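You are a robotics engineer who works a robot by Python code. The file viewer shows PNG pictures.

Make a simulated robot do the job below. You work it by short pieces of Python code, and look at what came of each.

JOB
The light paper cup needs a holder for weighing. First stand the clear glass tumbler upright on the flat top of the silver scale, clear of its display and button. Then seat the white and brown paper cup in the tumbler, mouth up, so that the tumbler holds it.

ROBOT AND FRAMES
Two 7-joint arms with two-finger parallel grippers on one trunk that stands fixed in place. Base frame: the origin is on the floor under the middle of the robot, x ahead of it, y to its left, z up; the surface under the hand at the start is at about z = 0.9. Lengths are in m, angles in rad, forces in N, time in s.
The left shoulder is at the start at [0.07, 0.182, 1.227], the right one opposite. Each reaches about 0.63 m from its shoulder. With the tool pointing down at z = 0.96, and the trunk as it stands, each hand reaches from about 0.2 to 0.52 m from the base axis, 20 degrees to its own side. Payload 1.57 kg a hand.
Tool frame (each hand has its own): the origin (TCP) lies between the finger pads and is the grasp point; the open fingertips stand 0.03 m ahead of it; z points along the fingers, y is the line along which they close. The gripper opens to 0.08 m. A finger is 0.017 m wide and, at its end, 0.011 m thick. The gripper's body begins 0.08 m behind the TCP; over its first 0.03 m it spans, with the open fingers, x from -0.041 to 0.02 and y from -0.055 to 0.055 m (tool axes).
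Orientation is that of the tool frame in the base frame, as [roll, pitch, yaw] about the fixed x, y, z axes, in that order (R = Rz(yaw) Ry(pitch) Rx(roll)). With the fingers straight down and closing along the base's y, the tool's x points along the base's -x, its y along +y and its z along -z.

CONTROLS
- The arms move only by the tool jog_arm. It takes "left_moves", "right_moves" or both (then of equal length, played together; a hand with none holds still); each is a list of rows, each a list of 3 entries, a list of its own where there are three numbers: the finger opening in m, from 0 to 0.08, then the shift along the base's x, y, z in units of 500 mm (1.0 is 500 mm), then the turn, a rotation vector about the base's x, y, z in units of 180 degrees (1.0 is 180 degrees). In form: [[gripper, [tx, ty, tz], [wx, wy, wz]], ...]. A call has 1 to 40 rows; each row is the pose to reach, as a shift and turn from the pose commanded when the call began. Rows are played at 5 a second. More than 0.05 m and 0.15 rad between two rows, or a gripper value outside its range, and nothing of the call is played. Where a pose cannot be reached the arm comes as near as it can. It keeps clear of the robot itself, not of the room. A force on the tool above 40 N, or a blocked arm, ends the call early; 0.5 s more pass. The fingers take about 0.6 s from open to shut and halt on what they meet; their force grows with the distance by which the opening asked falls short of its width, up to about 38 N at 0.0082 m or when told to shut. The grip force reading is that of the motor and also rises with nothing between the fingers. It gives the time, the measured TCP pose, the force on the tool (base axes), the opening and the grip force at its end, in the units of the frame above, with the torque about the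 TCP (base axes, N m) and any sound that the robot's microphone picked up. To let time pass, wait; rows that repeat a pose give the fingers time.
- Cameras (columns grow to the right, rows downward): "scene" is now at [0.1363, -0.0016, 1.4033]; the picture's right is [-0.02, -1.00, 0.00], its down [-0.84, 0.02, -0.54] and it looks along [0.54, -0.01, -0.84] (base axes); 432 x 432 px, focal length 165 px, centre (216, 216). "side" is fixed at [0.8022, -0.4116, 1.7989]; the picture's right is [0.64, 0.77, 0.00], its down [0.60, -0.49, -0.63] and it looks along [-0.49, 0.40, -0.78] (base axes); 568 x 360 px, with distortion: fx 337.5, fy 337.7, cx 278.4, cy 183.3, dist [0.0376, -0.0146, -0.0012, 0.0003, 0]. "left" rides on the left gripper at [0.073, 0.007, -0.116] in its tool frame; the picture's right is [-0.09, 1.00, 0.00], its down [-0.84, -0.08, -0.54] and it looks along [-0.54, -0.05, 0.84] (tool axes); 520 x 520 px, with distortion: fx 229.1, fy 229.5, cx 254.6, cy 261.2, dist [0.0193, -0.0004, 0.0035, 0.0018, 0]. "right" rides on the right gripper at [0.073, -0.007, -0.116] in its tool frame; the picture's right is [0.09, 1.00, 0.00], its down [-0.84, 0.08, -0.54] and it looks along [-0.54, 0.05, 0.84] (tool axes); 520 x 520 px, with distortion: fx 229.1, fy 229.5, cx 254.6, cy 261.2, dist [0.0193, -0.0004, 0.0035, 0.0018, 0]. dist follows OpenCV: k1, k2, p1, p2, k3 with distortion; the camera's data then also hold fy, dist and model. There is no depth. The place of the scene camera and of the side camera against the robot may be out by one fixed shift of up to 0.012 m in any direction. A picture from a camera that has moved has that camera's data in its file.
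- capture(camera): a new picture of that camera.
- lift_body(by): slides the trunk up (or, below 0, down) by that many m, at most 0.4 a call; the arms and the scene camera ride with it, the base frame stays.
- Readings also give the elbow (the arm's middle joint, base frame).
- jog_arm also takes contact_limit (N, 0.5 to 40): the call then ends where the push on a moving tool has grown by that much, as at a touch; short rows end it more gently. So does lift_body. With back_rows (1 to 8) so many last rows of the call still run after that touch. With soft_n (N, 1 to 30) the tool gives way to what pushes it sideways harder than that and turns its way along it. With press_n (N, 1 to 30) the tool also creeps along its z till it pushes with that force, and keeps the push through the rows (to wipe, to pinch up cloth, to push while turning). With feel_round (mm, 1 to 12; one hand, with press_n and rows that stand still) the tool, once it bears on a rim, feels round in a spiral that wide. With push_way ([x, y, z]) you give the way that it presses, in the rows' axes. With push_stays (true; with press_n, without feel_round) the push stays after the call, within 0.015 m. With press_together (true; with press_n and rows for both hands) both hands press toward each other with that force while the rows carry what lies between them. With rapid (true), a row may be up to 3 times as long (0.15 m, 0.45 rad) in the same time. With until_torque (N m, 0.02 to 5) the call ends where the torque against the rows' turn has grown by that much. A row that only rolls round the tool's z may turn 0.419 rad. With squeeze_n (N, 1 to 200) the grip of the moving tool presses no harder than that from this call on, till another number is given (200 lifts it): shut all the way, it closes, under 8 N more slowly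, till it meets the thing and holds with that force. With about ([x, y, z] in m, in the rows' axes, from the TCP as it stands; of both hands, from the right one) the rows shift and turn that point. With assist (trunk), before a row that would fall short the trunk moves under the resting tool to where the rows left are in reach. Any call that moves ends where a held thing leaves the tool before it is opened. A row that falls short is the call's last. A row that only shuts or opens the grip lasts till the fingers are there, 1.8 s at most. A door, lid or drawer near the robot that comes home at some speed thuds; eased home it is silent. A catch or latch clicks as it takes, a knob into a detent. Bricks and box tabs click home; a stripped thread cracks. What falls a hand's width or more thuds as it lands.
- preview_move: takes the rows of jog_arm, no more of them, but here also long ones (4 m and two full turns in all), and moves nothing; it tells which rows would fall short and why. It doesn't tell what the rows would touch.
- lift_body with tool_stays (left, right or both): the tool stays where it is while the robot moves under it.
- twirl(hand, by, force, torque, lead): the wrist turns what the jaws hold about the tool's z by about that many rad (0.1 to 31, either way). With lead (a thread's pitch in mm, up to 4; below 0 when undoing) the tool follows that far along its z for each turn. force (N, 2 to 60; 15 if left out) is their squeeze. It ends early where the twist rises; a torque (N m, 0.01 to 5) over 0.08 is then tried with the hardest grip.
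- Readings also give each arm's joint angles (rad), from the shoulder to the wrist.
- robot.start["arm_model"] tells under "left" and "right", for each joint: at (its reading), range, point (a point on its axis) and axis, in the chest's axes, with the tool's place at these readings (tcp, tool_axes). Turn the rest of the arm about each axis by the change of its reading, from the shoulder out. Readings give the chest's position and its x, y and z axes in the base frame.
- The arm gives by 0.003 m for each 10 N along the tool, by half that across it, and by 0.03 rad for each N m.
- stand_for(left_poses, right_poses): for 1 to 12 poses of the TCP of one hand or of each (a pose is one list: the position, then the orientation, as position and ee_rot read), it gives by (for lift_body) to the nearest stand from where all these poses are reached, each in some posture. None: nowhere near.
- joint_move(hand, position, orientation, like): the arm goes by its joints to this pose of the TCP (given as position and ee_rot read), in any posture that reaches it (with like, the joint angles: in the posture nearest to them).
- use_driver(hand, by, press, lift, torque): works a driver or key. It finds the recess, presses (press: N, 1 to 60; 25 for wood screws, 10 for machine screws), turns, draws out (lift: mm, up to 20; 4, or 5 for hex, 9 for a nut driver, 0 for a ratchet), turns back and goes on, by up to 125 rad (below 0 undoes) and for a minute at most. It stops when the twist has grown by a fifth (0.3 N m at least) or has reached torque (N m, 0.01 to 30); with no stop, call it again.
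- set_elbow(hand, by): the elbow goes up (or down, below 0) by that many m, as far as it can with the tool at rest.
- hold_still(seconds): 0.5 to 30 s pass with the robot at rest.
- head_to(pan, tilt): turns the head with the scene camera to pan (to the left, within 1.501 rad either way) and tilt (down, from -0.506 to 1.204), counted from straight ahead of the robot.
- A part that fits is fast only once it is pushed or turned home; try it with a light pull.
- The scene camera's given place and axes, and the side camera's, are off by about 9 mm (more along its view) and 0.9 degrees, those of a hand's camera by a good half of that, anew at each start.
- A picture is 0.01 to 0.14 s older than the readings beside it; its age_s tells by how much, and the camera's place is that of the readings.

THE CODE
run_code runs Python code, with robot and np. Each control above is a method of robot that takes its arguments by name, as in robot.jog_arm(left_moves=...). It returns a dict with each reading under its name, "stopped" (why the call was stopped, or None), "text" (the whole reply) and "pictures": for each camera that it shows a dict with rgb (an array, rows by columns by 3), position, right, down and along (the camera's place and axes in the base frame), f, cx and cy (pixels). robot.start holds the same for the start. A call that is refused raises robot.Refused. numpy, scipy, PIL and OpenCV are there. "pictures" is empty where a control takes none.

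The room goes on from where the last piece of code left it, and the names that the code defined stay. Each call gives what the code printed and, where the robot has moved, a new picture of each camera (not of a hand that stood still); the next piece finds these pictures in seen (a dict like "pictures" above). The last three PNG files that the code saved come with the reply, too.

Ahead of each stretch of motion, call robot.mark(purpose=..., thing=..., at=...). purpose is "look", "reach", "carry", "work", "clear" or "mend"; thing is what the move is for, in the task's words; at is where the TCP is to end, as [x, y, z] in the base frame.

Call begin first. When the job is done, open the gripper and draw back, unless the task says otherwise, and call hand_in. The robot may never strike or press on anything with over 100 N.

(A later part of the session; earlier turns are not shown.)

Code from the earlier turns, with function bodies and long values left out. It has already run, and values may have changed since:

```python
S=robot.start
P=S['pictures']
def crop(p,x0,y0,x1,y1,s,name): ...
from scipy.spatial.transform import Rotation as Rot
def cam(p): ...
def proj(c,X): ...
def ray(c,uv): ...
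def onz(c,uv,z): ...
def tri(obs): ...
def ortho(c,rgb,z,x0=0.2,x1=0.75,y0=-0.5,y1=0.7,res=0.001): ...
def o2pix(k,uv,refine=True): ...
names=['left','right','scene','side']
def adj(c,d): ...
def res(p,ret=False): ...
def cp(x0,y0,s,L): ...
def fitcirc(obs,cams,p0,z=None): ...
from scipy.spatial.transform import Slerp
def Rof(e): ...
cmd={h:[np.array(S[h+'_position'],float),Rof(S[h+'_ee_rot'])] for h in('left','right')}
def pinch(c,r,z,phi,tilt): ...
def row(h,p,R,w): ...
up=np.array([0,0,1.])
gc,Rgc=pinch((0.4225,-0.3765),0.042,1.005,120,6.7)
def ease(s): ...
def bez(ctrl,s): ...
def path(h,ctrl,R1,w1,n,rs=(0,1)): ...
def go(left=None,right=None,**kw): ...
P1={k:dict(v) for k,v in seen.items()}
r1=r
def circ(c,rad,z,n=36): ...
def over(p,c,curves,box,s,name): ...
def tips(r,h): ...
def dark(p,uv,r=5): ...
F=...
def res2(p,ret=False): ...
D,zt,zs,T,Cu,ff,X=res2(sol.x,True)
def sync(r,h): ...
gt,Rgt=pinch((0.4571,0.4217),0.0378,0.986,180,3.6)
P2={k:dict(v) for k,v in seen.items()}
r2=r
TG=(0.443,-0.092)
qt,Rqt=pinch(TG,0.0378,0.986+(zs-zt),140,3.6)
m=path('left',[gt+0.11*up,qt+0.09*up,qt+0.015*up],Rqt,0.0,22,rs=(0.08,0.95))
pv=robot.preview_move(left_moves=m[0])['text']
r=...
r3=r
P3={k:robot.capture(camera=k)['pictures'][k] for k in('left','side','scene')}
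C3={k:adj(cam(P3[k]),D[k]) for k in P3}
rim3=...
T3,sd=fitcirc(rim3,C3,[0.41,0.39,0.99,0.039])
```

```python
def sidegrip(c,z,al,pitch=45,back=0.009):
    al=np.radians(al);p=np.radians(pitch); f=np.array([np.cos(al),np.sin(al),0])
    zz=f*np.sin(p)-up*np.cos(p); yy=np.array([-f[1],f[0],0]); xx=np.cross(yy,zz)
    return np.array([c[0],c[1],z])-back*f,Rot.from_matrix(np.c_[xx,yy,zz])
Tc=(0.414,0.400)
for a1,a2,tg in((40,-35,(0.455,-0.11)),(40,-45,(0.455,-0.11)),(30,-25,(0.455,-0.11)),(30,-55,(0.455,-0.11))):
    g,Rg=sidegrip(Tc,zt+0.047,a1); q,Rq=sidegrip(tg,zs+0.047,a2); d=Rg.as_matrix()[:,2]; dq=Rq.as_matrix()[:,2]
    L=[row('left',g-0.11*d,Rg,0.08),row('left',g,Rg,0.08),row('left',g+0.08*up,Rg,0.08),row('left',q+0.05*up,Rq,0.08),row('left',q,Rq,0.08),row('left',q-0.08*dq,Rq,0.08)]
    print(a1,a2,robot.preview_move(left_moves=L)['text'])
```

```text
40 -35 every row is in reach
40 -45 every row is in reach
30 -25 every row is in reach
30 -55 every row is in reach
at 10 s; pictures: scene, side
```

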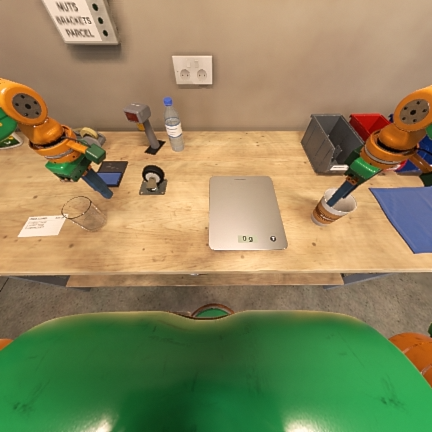

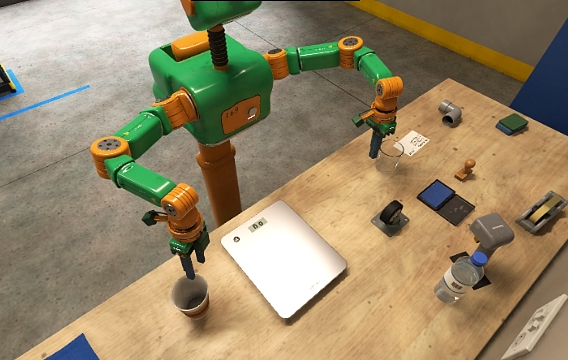

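```python
AL=35
g,Rg=sidegrip(Tc,zt+0.047,AL); d=Rg.as_matrix()[:,2]
m=path('left',[g-0.135*d,g-0.068*d],Rg,0.08,15,rs=(0,0.9))
def clear_glass(h,rows,c,z0):
    out=[]
    for w,t,rv in rows:
        p=cmd[h][0]+0.5*np.array(t); R=Rot.from_rotvec(np.pi*np.array(rv))*cmd[h][1]
        Q=p+R.apply([[x,s*(w/2+y),z] for x in(-0.0085,0.0085) for s in(-1,1) for y in(0,0.012) for z in np.linspace(-0.08,0.03,12)])
        hh=Q[:,2]-z0; rr=np.hypot(Q[:,0]-c[0],Q[:,1]-c[1])-(0.0345+0.006*np.clip(hh/0.092,0,1))
        out.append(np.min(np.hypot(np.clip(rr,0,None),np.clip(hh-0.092,0,None))))
    return np.array(out)
cl=clear_glass('left',m[0],Tc,zt); print(cl)
pv=robot.preview_move(left_moves=m[0])['text']; print(pv)
if 'every row' in pv and cl.min()>0.008:
    robot.mark(purpose='mend',thing='clear glass tumbler',at=[float(a) for a in g])
    r=go(m,squeeze_n=200)
```

```text
[0.0792 0.0755 0.0702 0.0638 0.0571 0.05   0.0437 0.0383 0.0337 0.0271 0.0203 0.0147 0.0124 0.0108 0.0102]
every row is in reach
None
time_s: 14.5
left_position: [0.3682, 0.3679, 0.9955]
left_ee_rot: [-3.14, 0.782, -2.536]
left_contact_force: [-0.5, -0.2, 0.8]
left_wrist_torque: [0.01, 0.0, -0.02]
left_width: 0.0801
left_grasp_force: 0.1
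left_joint angles: [1.681, 1.555, -2.124, 2.274, -2.707, 1.201, -1.459]
left_elbow: [0.0935, 0.4008, 1.2171]
right_position: [0.3955, -0.3332, 1.0693]
right_ee_rot: [-3.027, 0.001, -2.615]
right_contact_force: [0.2, -0.6, 0.2]
right_wrist_torque: [0.0, 0.01, -0.01]
right_width: 0.0354
right_grasp_force: 0.0
right_joint angles: [2.028, 1.066, -1.991, 1.475, 1.672, -1.557, -0.162]
right_elbow: [0.1855, -0.3642, 1.2727]
left joints allow a turn about the tool's z of: [1.571, -4.363]
trunk travel left (down, up): [-0.864, 0.076]
chest position: [0.0026, 0.0004, 1.2261]
chest axes: [[1.0, 0.0, -0.0022], [0.0, 1.0, -0.0001], [0.0022, 0.0001, 1.0]]
head pan, tilt: [-0.023, 1.004]
at 15 s; pictures: scene, left, side
```

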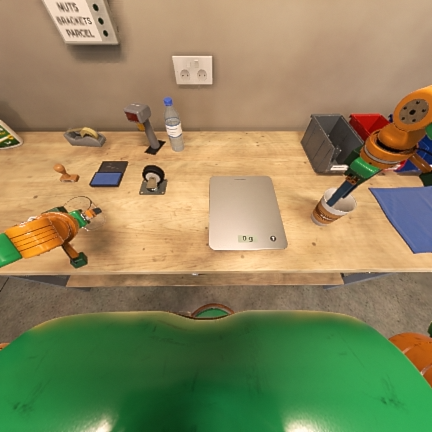

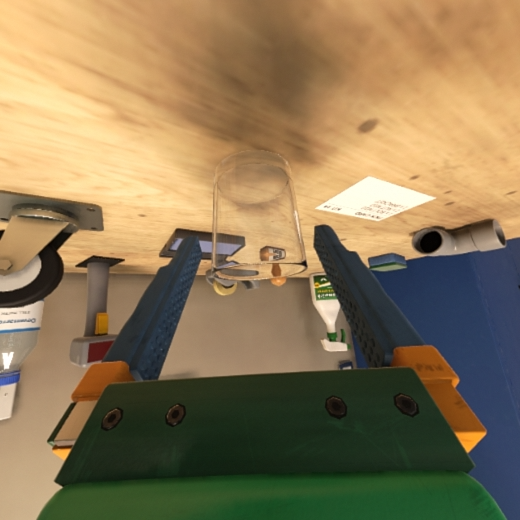

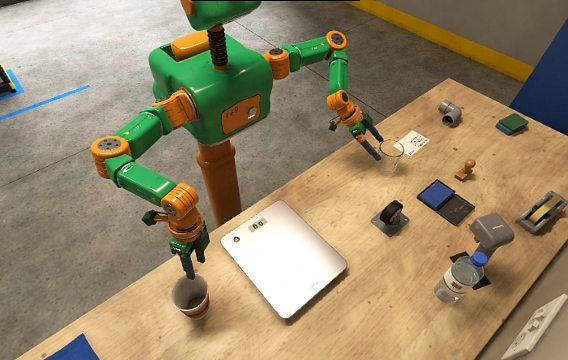

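```python
P4={k:dict(v) for k,v in seen.items()}; r4=r
C4={k:adj(cam(P4[k]),D[k]) for k in P4}
over(P4['left'],C4['left'],[circ(Tc,0.040,T[2]),circ(Tc,0.0345,zt),tips(r,'left'),circ(Tc,0.0375,zt+0.05,72)],(175,135,335,295),6,'a.png')
crop(P4['left'],195,140,325,290,7,'b.png')
print(cmd['left'][0])
```

```text
[0.3672 0.3673 0.9959]
at 15 s; pictures: a.png, b.png
```

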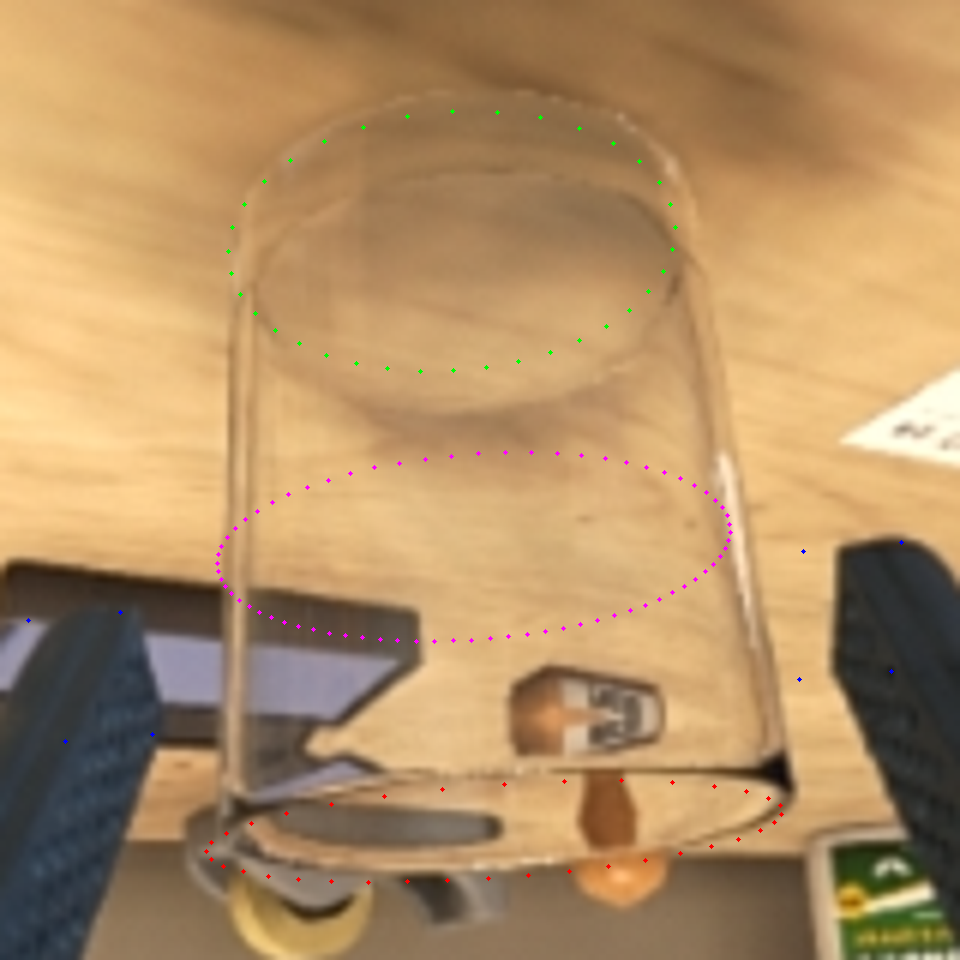

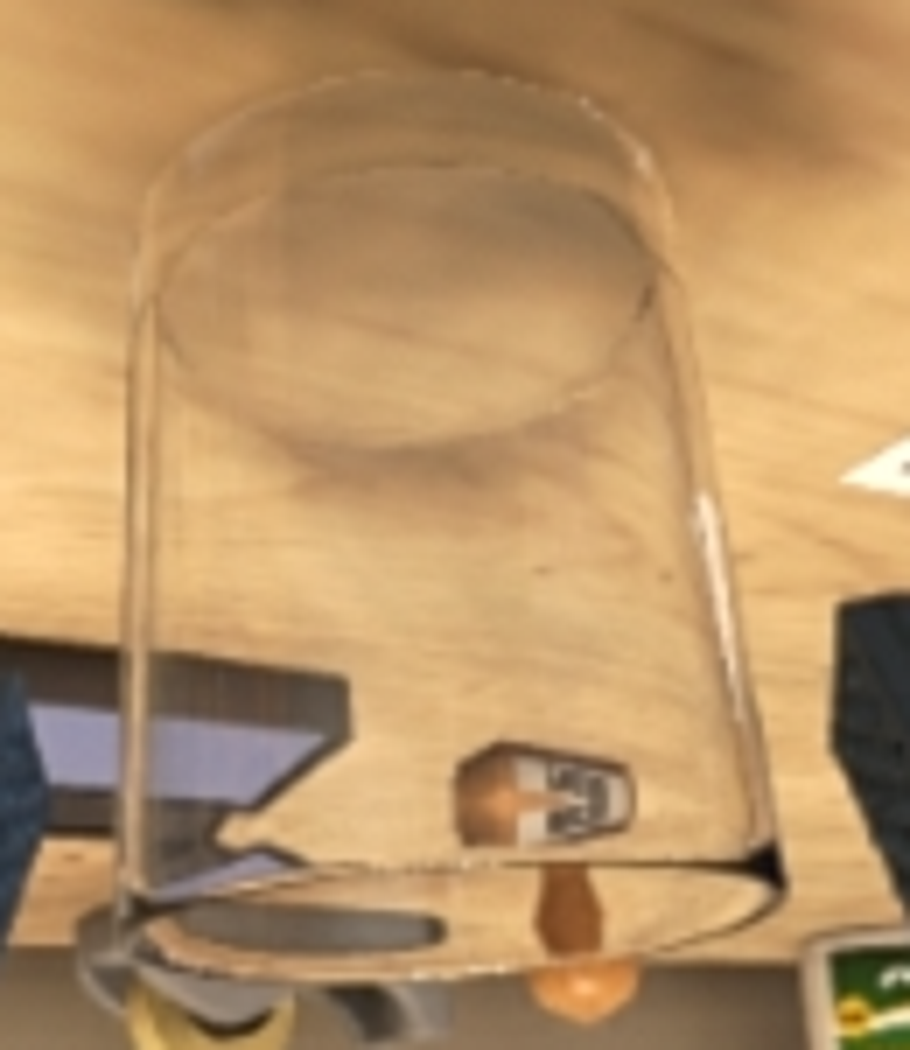

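```python
def intool(rr,p,h):
    c=cam(p); R=Rof(rr[h+'_ee_rot']); return R.inv().apply(c['t']-np.array(rr[h+'_position'])),R.inv().as_matrix()@c['R']
for rr,pp in((S,P),(r1,P1),(r2,P2),(r3,P3),(r4,P4)):
    t,R=intool(rr,pp['left'],'left'); print(t,Rot.from_matrix(R).as_rotvec())
for rr,pp in((S,P),(r1,P1)):
    t,R=intool(rr,pp['right'],'right'); print(t,Rot.from_matrix(R).as_rotvec())
```

```text
[ 0.0725  0.0073 -0.1153] [-0.4339 -0.4773  1.6122]
[ 0.0713  0.0063 -0.1155] [-0.4332 -0.4761  1.6128]
[ 0.0714  0.0049 -0.1145] [-0.4314 -0.4786  1.6142]
[ 0.0708  0.0064 -0.1154] [-0.4314 -0.4752  1.6149]
[ 0.0731  0.0093 -0.1148] [-0.434  -0.4737  1.6143]
[ 0.0739 -0.006  -0.1174] [-0.4633 -0.4231  1.4324]
[ 0.073  -0.008  -0.1177] [-0.4627 -0.4192  1.4363]
at 15 s; pictures: none, as the robot has not moved
```

```python
CT={}
for h in('left','right'):
    ts,Rs=zip(*[intool(rr,pp[h],h) for rr,pp in((S,P),(r1,P1))])
    c=cam(P[h]); c['t']=np.mean(ts,0) if h=='left' else ts[1]; c['R']=Rot.from_matrix(np.array(Rs)).mean().as_matrix(); CT[h]=adj(c,D[h])
def handcam(h,p,R):
    c=dict(CT[h]); c['t']=p+R.apply(CT[h]['t']); c['R']=R.as_matrix()@CT[h]['R']; return c
for h,L in(('left',[(175+138/6,135+607/6),(175+838/6,135+548/6),F[0][4],F[1][4]]),('right',[F[2][4],F[3][4]])):
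    print(h,onz(CT[h],np.array(L),0.0305))
c=handcam('left',cmd['left'][0],Rof(r4['left_ee_rot']))
Lp=cp(195,140,7,[(131,300),(125,450),(122,600),(118,750),(116,880)]); Rp=cp(195,140,7,[(681,270),(707,420),(732,560),(757,700),(780,840)])
f=np.array([np.cos(np.radians(AL)),np.sin(np.radians(AL))]); l=np.array([-f[1],f[0]])
dist=np.linalg.norm(np.array(Tc)-c['t'][:2])
for a,b in zip(ray(c,Lp),ray(c,Rp)):
    aa=np.arctan2(a[:2]@l,a[:2]@f); ab=np.arctan2(b[:2]@l,b[:2]@f); mid=(aa+ab)/2
    cen=c['t'][:2]+dist*(np.cos(mid)*f+np.sin(mid)*l)
    print('h',c['t'][2]+dist*np.cos((ab-aa)/2)*a[2]/np.hypot(*a[:2])-zt,'dia',2*dist*np.sin((ab-aa)/2),'lat',(cen-Tc)@l)
Q=onz(c,cp(195,140,7,[(420,70),(300,90),(540,82)]),zt); print((Q[:,:2]-Tc)@f,(Q[:,:2]-Tc)@l)
```

```text
left [[ 0.0069 -0.041   0.0305]
 [ 0.0065  0.0414  0.0305]
 [ 0.007  -0.0191  0.0305]
 [ 0.0071  0.0194  0.0305]]
right [[ 0.0066 -0.0197  0.0305]
 [ 0.0061  0.0193  0.0305]]
h 0.007398236645822398 dia 0.07235199764331415 lat -0.0009392306520933765
h 0.028648259037532986 dia 0.07480098523495649 lat -0.0010414167075122696
h 0.04889924138448576 dia 0.07676699724961689 lat -0.0009504103381084571
h 0.06822903693728155 dia 0.07874344344346908 lat -0.0009284879460211322
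h 0.0842618284216552 dia 0.08009476433169295 lat -0.0008792200766776954
[-0.036  -0.0348 -0.0318] [ 0.0039 -0.0098  0.0174]
at 15 s; pictures: none, as the robot has not moved
```

```python
Tc2=np.array(Tc)-0.001*l-0.001*f
g,Rg=sidegrip(Tc2,zt+0.044,AL)
m=path('left',[g-0.05*d,g],Rg,0.08,10)
m=(m[0]+[row('left',g,Rg,0.0)],m[1],0.0)
robot.mark(purpose='mend',thing='clear glass tumbler',at=[float(a) for a in g])
r=go(m)
P5={k:robot.capture(camera=k)['pictures'][k] for k in('left','side')}; r5=r
crop(P5['left'],160,150,360,370,5,'a.png'); crop(P5['side'],350,110,430,190,10,'b.png')
```

```text
None
time_s: 17.7
left_position: [0.4069, 0.3952, 0.9446]
left_ee_rot: [-3.14, 0.782, -2.536]
left_contact_force: [-0.2, -0.4, 0.9]
left_wrist_torque: [0.0, -0.05, -0.02]
left_width: 0.0746
left_grasp_force: 37.8
left_joint angles: [1.529, 1.337, -2.169, 1.894, -2.784, 0.941, -1.311]
left_elbow: [0.1384, 0.3911, 1.2121]
right_position: [0.3954, -0.3334, 1.0693]
right_ee_rot: [-3.027, 0.001, -2.614]
right_contact_force: [0.2, -0.3, -0.3]
right_wrist_torque: [0.03, 0.0, 0.02]
right_width: 0.0354
right_grasp_force: 0.1
right_joint angles: [2.028, 1.068, -1.991, 1.477, 1.672, -1.559, -0.162]
right_elbow: [0.1855, -0.3642, 1.2727]
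left joints allow a turn about the tool's z of: [1.745, -4.538]
trunk travel left (down, up): [-0.864, 0.076]
chest position: [0.0026, 0.0002, 1.2261]
chest axes: [[1.0, 0.0, -0.0022], [0.0, 1.0, 0.0], [0.0022, 0.0, 1.0]]
head pan, tilt: [-0.023, 1.004]
at 18 s; pictures: scene, left, side, a.png, b.png
```

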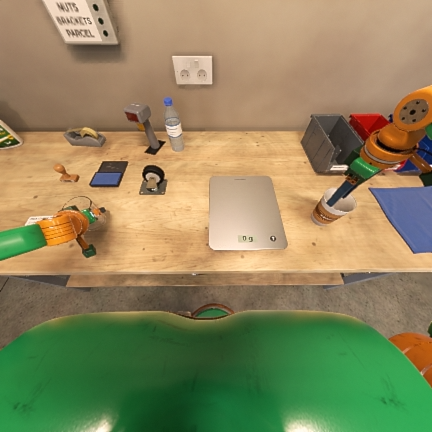

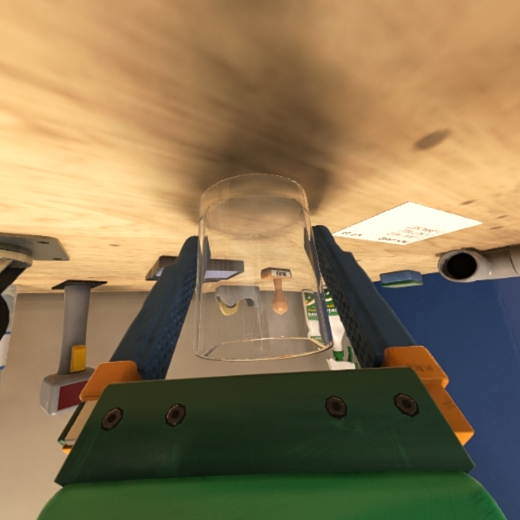

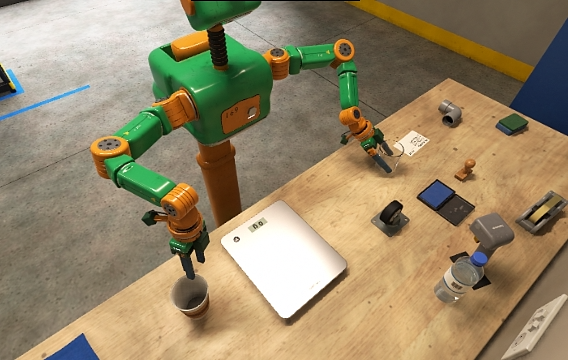

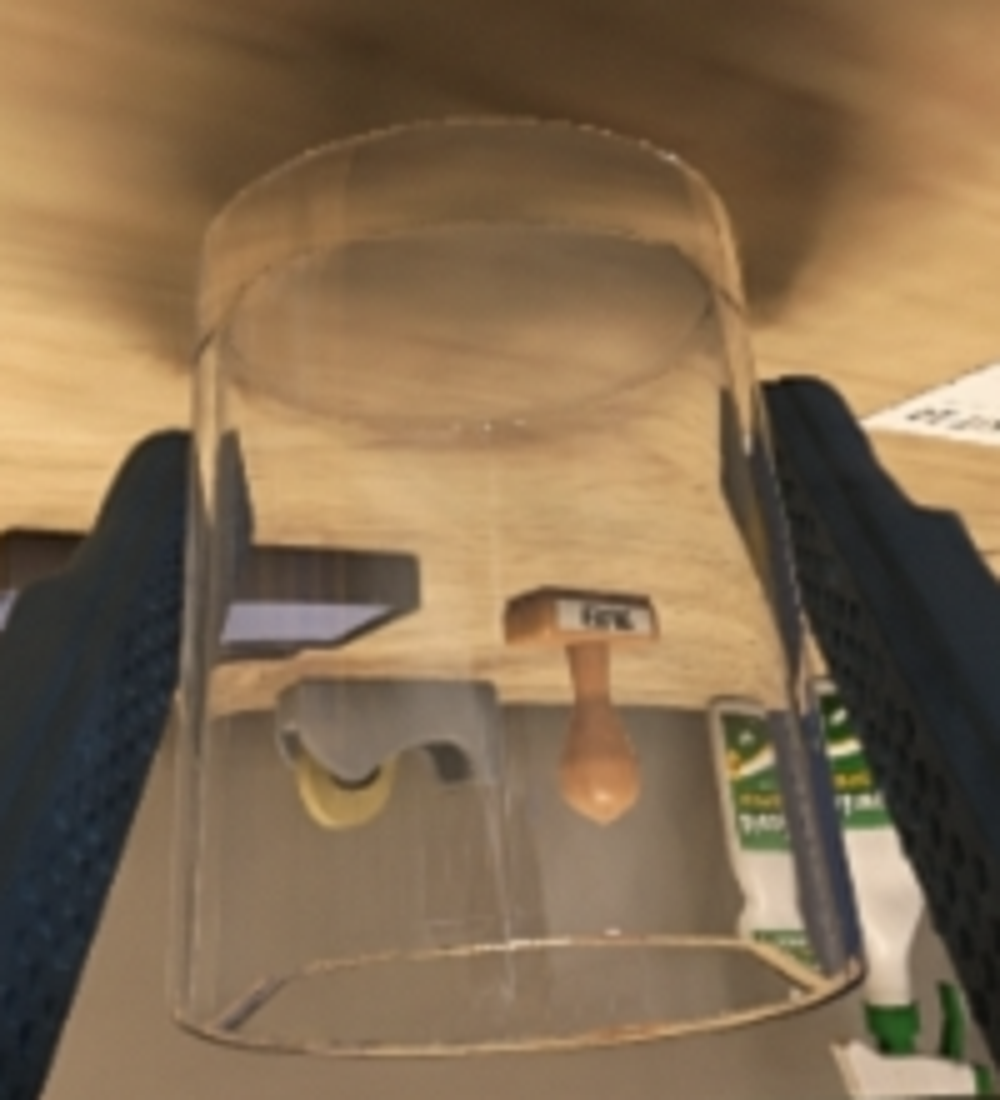

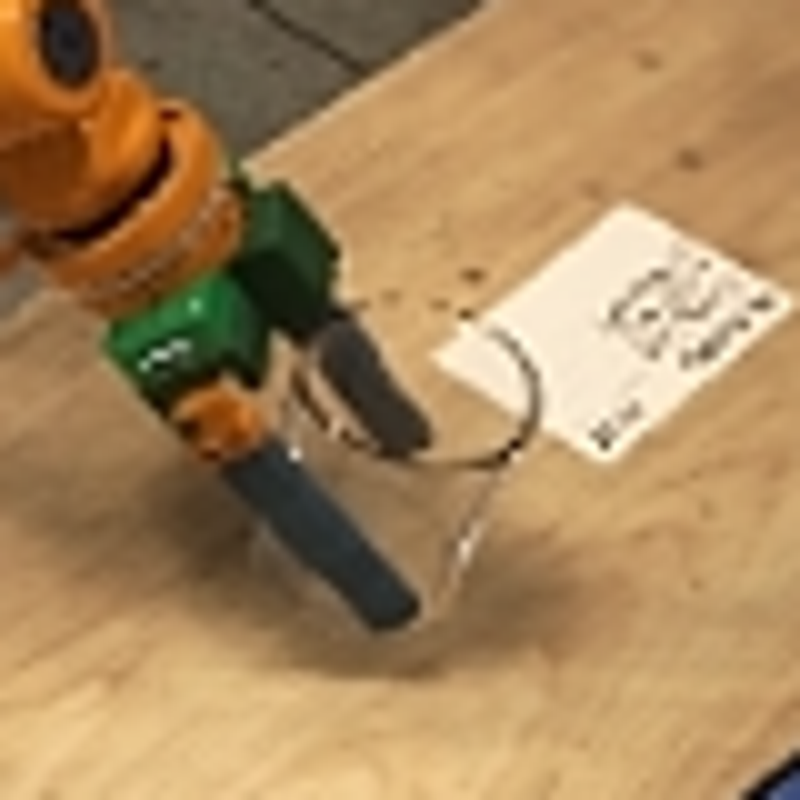

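```python
TG=(0.455,-0.11)
q,Rq=sidegrip(TG,zs+0.044,-35)
robot.mark(purpose='carry',thing='clear glass tumbler',at=[float(a) for a in q])
r=go(path('left',[g+0.02*up],Rg,0.0,4))
P6={k:robot.capture(camera=k)['pictures'][k] for k in('left','side')}; r6=r
crop(P6['left'],160,150,360,370,5,'a.png')
```

```text
None
time_s: 18.8
left_position: [0.4078, 0.3968, 0.9654]
left_ee_rot: [-3.14, 0.78, -2.536]
left_contact_force: [0.8, 0.2, -2.0]
left_wrist_torque: [0.03, 0.02, -0.01]
left_width: 0.0746
left_grasp_force: 37.5
left_joint angles: [1.593, 1.391, -2.138, 1.95, -2.707, 0.981, -1.417]
left_elbow: [0.1275, 0.3948, 1.2199]
right_position: [0.3957, -0.3328, 1.0694]
right_ee_rot: [-3.027, -0.001, -2.615]
right_contact_force: [0.6, 0.2, 0.0]
right_wrist_torque: [0.02, -0.03, 0.03]
right_width: 0.0354
right_grasp_force: 0.1
right_joint angles: [2.03, 1.07, -1.991, 1.478, 1.672, -1.559, -0.162]
right_elbow: [0.1834, -0.3634, 1.2718]
left joints allow a turn about the tool's z of: [1.745, -4.538]
trunk travel left (down, up): [-0.864, 0.076]
chest position: [0.0033, 0.0009, 1.226]
chest axes: [[1.0, 0.0, -0.0028], [0.0, 1.0, -0.0006], [0.0028, 0.0006, 1.0]]
head pan, tilt: [-0.023, 1.004]
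at 19 s; pictures: scene, left, side, a.png
```

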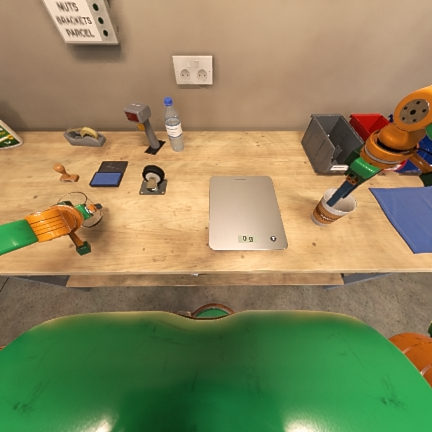

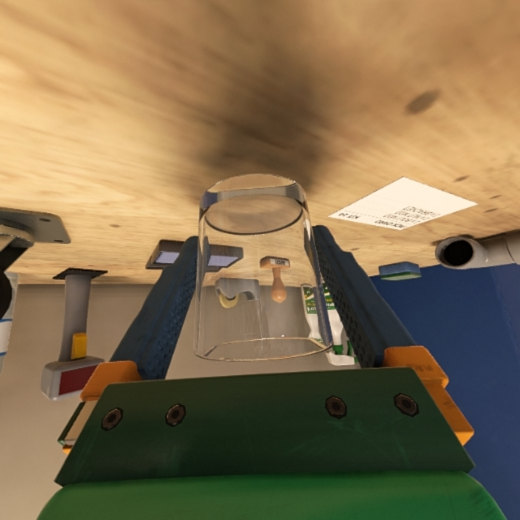

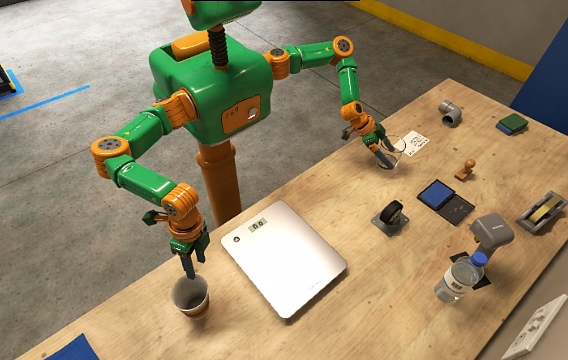

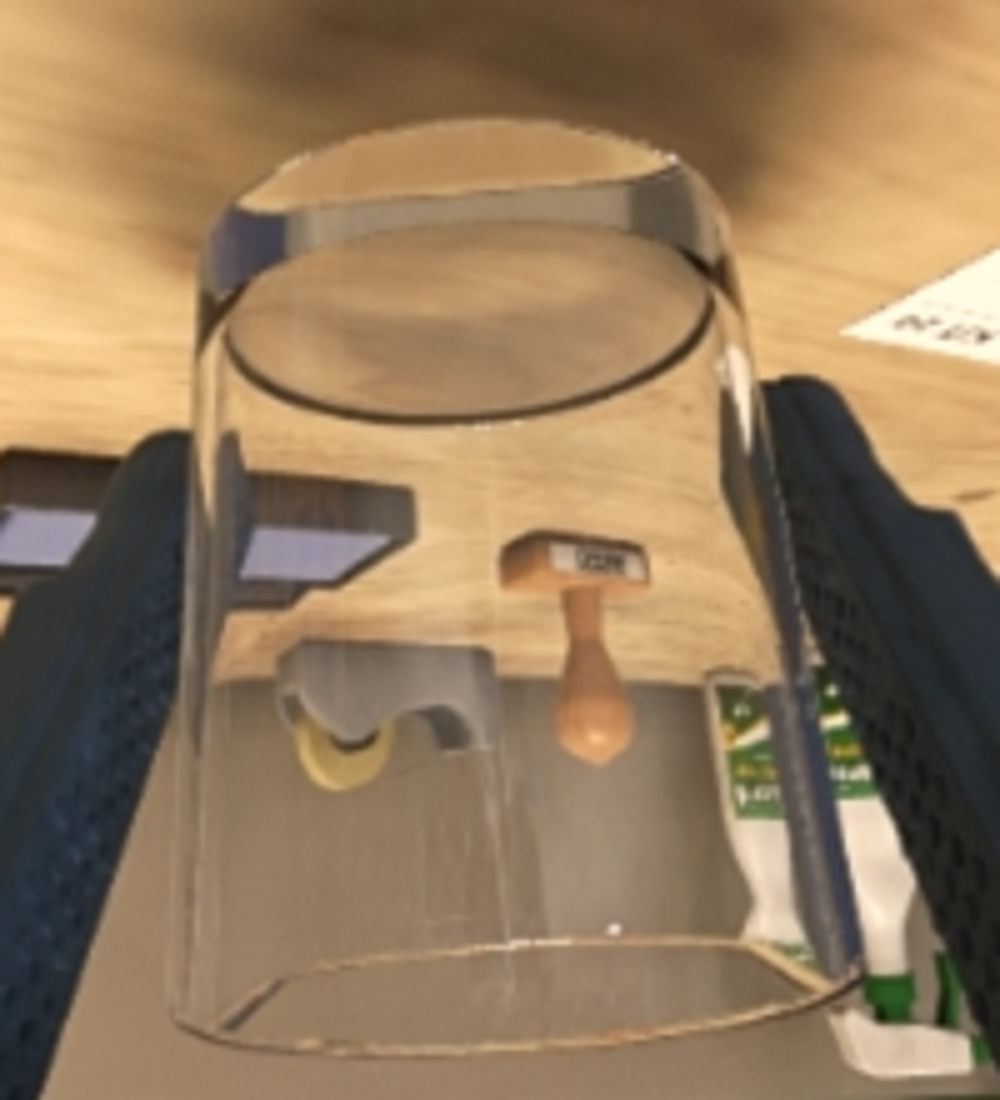

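```python
m=path('left',[g+np.array([0.01,-0.04,0.085]),q+np.array([0,0.02,0.065]),q+0.012*up],Rq,0.0,20)
pv=robot.preview_move(left_moves=m[0])['text']; print(pv)
print(np.array([cmd['left'][0]+0.5*np.array(x[1]) for x in m[0]])[::2])
if 'every row' in pv:
    r=go(m)
    P7={k:robot.capture(camera=k)['pictures'][k] for k in('left','side')}; r7=r
    crop(P7['left'],160,150,360,370,5,'a.png')
```

```text
every row is in reach
[[ 0.4068  0.3916  0.9674]
 [ 0.4098  0.3717  0.982 ]
 [ 0.4146  0.327   0.9974]
 [ 0.4205  0.2628  1.0095]
 [ 0.4268  0.1865  1.0173]
 [ 0.4331  0.1057  1.0205]
 [ 0.4388  0.0289  1.0189]
 [ 0.4434 -0.0362  1.0128]
 [ 0.4465 -0.0824  1.0021]
 [ 0.4476 -0.1033  0.989 ]]
None
time_s: 23.9
left_position: [0.4482, -0.1032, 0.9859]
left_ee_rot: [3.138, 0.784, 2.525]
left_contact_force: [0.1, 0.1, -3.4]
left_wrist_torque: [-0.01, 0.02, 0.01]
left_width: 0.0746
left_grasp_force: 38.0
left_joint angles: [1.496, 0.052, -1.902, 1.531, -2.45, 0.857, -1.822]
left_elbow: [0.2877, 0.1735, 1.2044]
right_position: [0.3964, -0.3341, 1.0697]
right_ee_rot: [-3.027, 0.001, -2.615]
right_contact_force: [-0.5, 1.0, 0.0]
right_wrist_torque: [-0.01, 0.01, 0.02]
right_width: 0.0354
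right_grasp_force: 0.2
right_joint angles: [2.03, 1.072, -1.991, 1.487, 1.67, -1.557, -0.155]
right_elbow: [0.1833, -0.3635, 1.2731]
left joints allow a turn about the tool's z of: [2.094, -5.585]
trunk travel left (down, up): [-0.864, 0.076]
chest position: [0.0038, -0.0035, 1.228]
chest axes: [[1.0, 0.0, -0.0035], [0.0, 1.0, 0.0019], [0.0035, -0.0019, 1.0]]
head pan, tilt: [-0.023, 1.004]
at 24 s; pictures: scene, left, side, a.png
```

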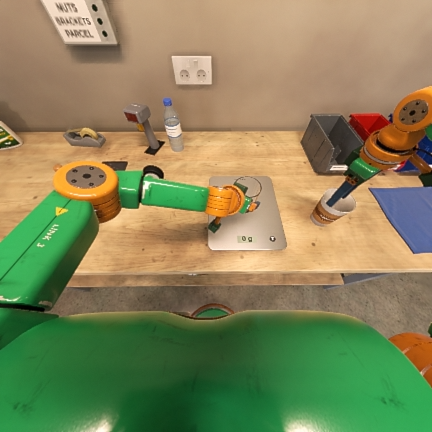

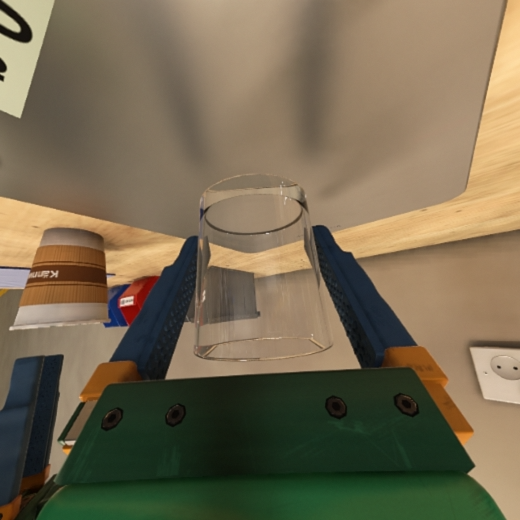

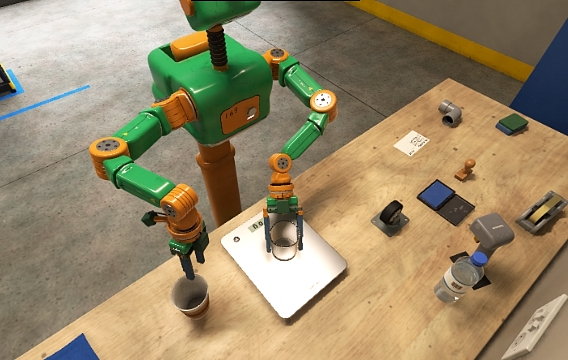

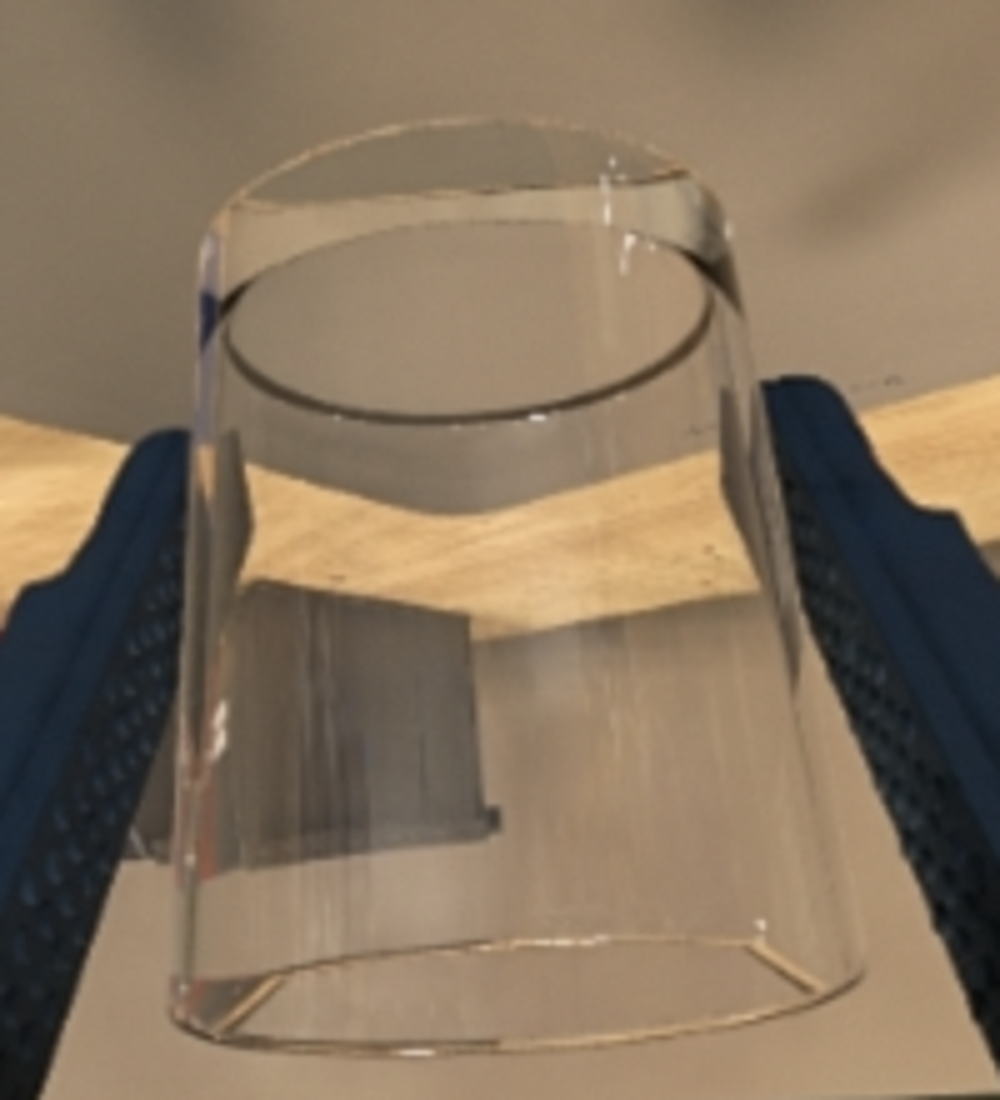

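```python
p0=cmd['left'][0].copy()
dz=[0.003,0.006,0.008,0.0095,0.011,0.012,0.013,0.014,0.015,0.016]
m=([row('left',p0-z*up,Rq,0.0) for z in dz],[p0-dz[-1]*up,Rq],0.0)
r=go(m,contact_limit=2.5)
pp=robot.capture(camera='scene')['pictures']['scene']; crop(pp,195,165,300,260,8,'a.png')
crop(P7['left'],0,210,130,400,5,'b.png')
```

```text
stopped in row 8 (left hand): the force on the tool changed by as much as was asked; the commanded pose now lies on the row's line, as far along as the tool got
time_s: 26.0
left_position: [0.4467, -0.1039, 0.974]
left_ee_rot: [3.138, 0.784, 2.527]
left_contact_force: [-0.3, 0.0, -2.0]
left_wrist_torque: [0.01, 0.01, 0.01]
left_width: 0.0746
left_grasp_force: 37.6
left_joint angles: [1.461, 0.044, -1.915, 1.504, -2.487, 0.841, -1.81]
left_elbow: [0.2882, 0.1688, 1.1974]
right_position: [0.3964, -0.3341, 1.0696]
right_ee_rot: [-3.027, 0.001, -2.614]
right_contact_force: [0.1, -0.6, 0.4]
right_wrist_torque: [-0.04, -0.01, 0.03]
right_width: 0.0354
right_grasp_force: 0.0
right_joint angles: [2.03, 1.072, -1.991, 1.487, 1.67, -1.557, -0.155]
right_elbow: [0.1833, -0.3635, 1.2731]
left joints allow a turn about the tool's z of: [2.094, -5.585]
trunk travel left (down, up): [-0.865, 0.075]
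chest position: [0.0037, -0.0035, 1.228]
chest axes: [[1.0, 0.0, -0.0034], [0.0, 1.0, 0.0019], [0.0034, -0.0019, 1.0]]
head pan, tilt: [-0.023, 1.004]
stopped in row 8 (left hand): the force on the tool changed by as much as was asked; the commanded pose now lies on the row's line, as far along as the tool got
at 26 s; pictures: scene, left, side, a.png, b.png
```

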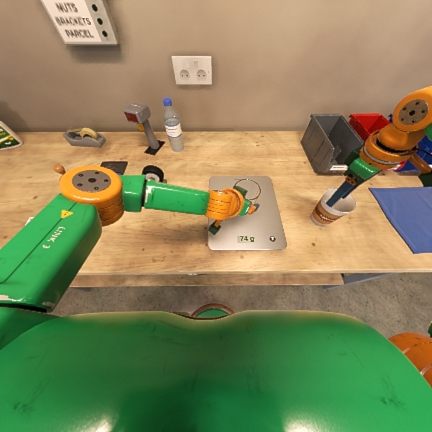

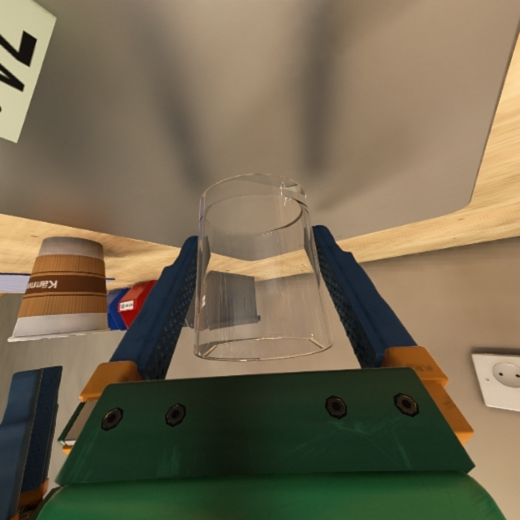

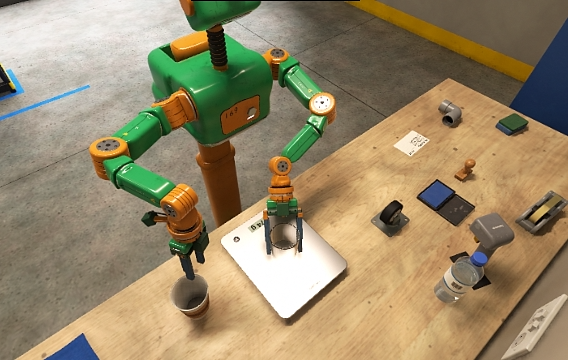

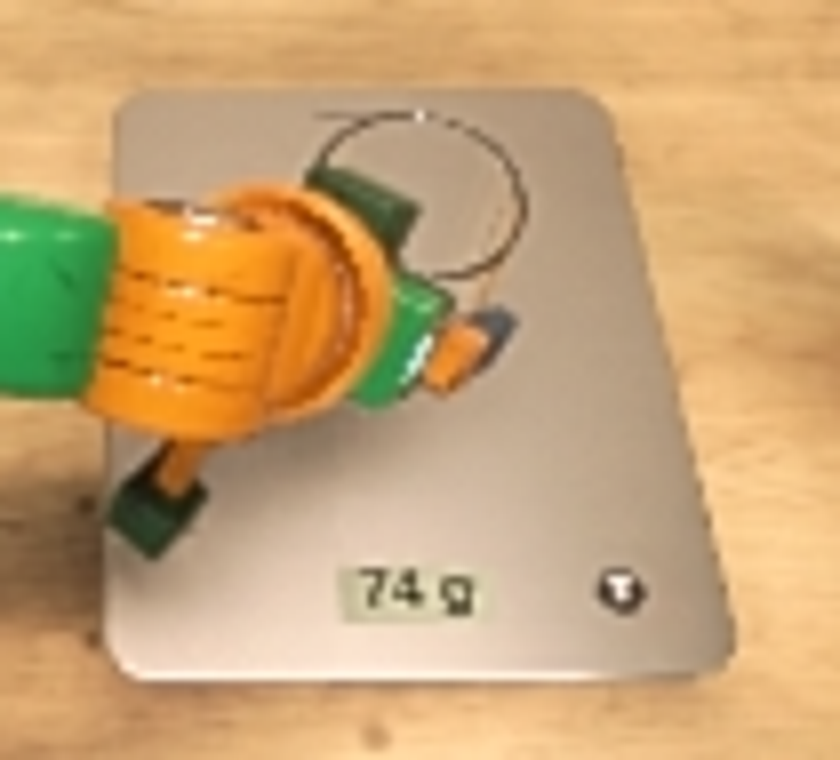

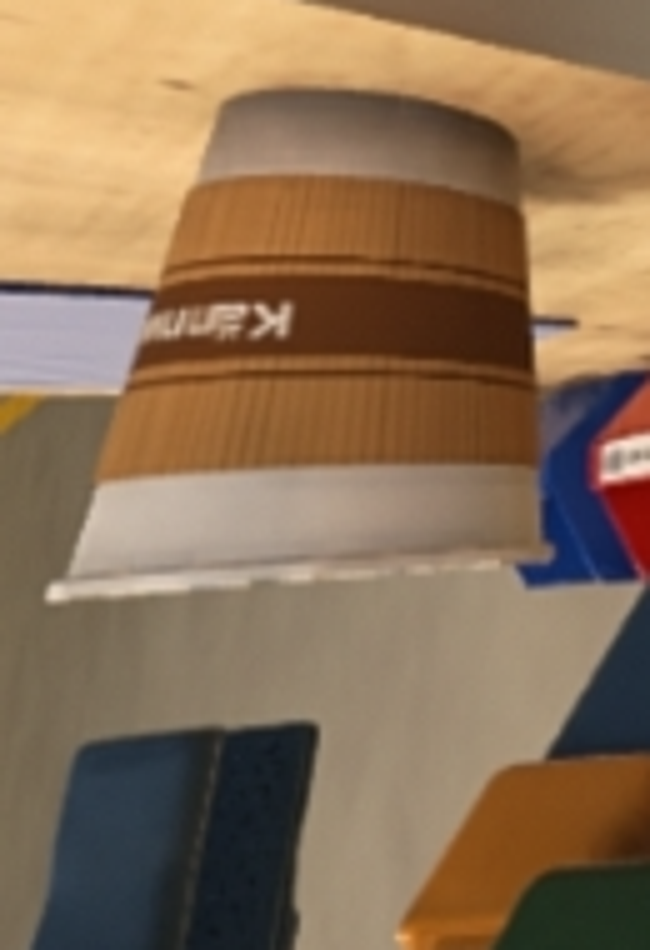

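```python
p0,R0=cmd['left']; fq=np.array([np.cos(np.radians(-35)),np.sin(np.radians(-35)),0]); bk=-fq*np.cos(np.radians(35))+up*np.sin(np.radians(35))
pk,Rk=sidegrip((0.36,0.10),1.06,-57,back=0)
rows=[row('left',p0,R0,0.08)]+[row('left',p0+s*bk,R0,0.08) for s in(0.003,0.010,0.021,0.035,0.052)]
sl=Slerp([0,1],Rot.concatenate([R0,Rk])); n=9
for i in range(1,n+1):
    s=i/n; e=s+s*s-s**3
    rows.append(row('left',bez([p0+0.052*bk,p0+0.125*bk,pk],e),sl(float(ease(s))),0.08))
print(clear_glass('left',rows,(p0+0.009*fq)[:2],zs))
pv=robot.preview_move(left_moves=rows)['text']; print(pv)
if 'every row' in pv:
    robot.mark(purpose='clear',thing='clear glass tumbler',at=[float(a) for a in pk])
    r=go((rows,[pk,Rk],0.08))
    P8={k:robot.capture(camera=k)['pictures'][k] for k in names}; r8=r
    crop(P8['left'],200,190,310,290,8,'a.png'); crop(P8['side'],240,200,330,290,10,'b.png'); crop(P8['scene'],205,165,295,255,10,'c.png')
```

```text
[0.0023 0.0025 0.0025 0.0028 0.0037 0.0085 0.0165 0.0283 0.0443 0.0652 0.0899 0.1154 0.1382 0.1544 0.1605]
left hand would fall short: row 15 (row 15: joint 7 at its end (1 is at the shoulder); short by 0.005 m and 0.017 rad; another posture of the arm reaches the last pose; with assist the robot looks for a place from which the rows are in reach)
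at 26 s; pictures: scene, side
```

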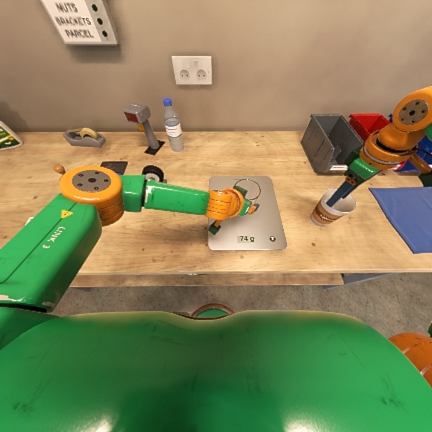

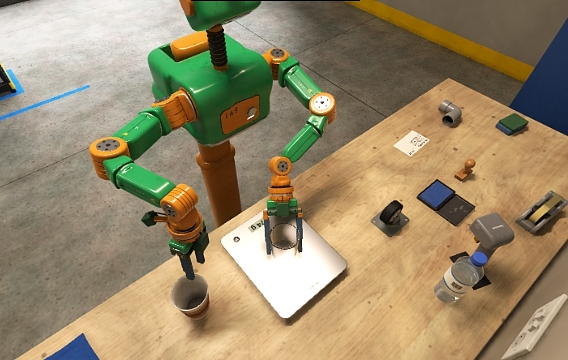

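```python
pk,Rk=sidegrip((0.345,0.05),1.04,-51,back=0)
rows=[row('left',p0,R0,0.08)]+[row('left',p0+s*bk,R0,0.08) for s in(0.003,0.010,0.021,0.035,0.052)]
sl=Slerp([0,1],Rot.concatenate([R0,Rk])); n=8
for i in range(1,n+1):
    s=i/n; e=s+s*s-s**3
    rows.append(row('left',bez([p0+0.052*bk,p0+0.115*bk,pk],e),sl(float(ease(s))),0.08))
print(clear_glass('left',rows,(p0+0.009*fq)[:2],zs))
pv=robot.preview_move(left_moves=rows)['text']; print(pv)
qc,Rqc=pinch((0.454,-0.109),0.042,1.14,120,6.7)
pv2=robot.preview_move(left_moves=rows+[rows[-1]]*3,right_moves=[row('right',*cmd['right'],0.036)]*len(rows)+[row('right',p,Rqc,0.036) for p in(gc+0.14*up,qc,qc-0.08*up)])['text']; print(pv2)
if 'every row' in pv and 'every row' in pv2:
    robot.mark(purpose='clear',thing='clear glass tumbler',at=[float(a) for a in pk])
    r=go((rows,[pk,Rk],0.08))
    P8={k:robot.capture(camera=k)['pictures'][k] for k in names}; r8=r
    crop(P8['left'],200,190,310,290,8,'a.png'); crop(P8['side'],240,200,330,290,10,'b.png'); crop(P8['scene'],205,165,295,255,10,'c.png')
```

```text
[0.0023 0.0025 0.0025 0.0028 0.0037 0.0085 0.0167 0.0292 0.0459 0.0658 0.0871 0.1067 0.121  0.1264]
every row is in reach
every row is in reach
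None
time_s: 29.4
left_position: [0.3453, 0.0512, 1.0419]
left_ee_rot: [-3.132, 0.783, 2.255]
left_contact_force: [0.3, -0.1, 0.0]
left_wrist_torque: [0.0, -0.01, 0.0]
left_width: 0.08
left_grasp_force: 0.1
left_joint angles: [1.836, 0.997, -2.091, 2.45, -2.339, 0.663, -2.215]
left_elbow: [0.2025, 0.3578, 1.2528]
right_position: [0.3961, -0.3336, 1.0698]
right_ee_rot: [-3.027, 0.001, -2.615]
right_contact_force: [-0.1, -0.5, -0.1]
right_wrist_torque: [-0.01, 0.02, -0.01]
right_width: 0.0354
right_grasp_force: 0.1
right_joint angles: [2.026, 1.068, -1.991, 1.478, 1.672, -1.555, -0.161]
right_elbow: [0.1831, -0.364, 1.2732]
left joints allow a turn about the tool's z of: [1.396, -6.283]
trunk travel left (down, up): [-0.865, 0.075]
chest position: [0.0021, -0.0006, 1.2271]
chest axes: [[1.0, 0.0, -0.0025], [0.0, 1.0, 0.0007], [0.0025, -0.0007, 1.0]]
head pan, tilt: [-0.023, 1.004]
at 29 s; pictures: scene, left, side, a.png, b.png, c.png
```

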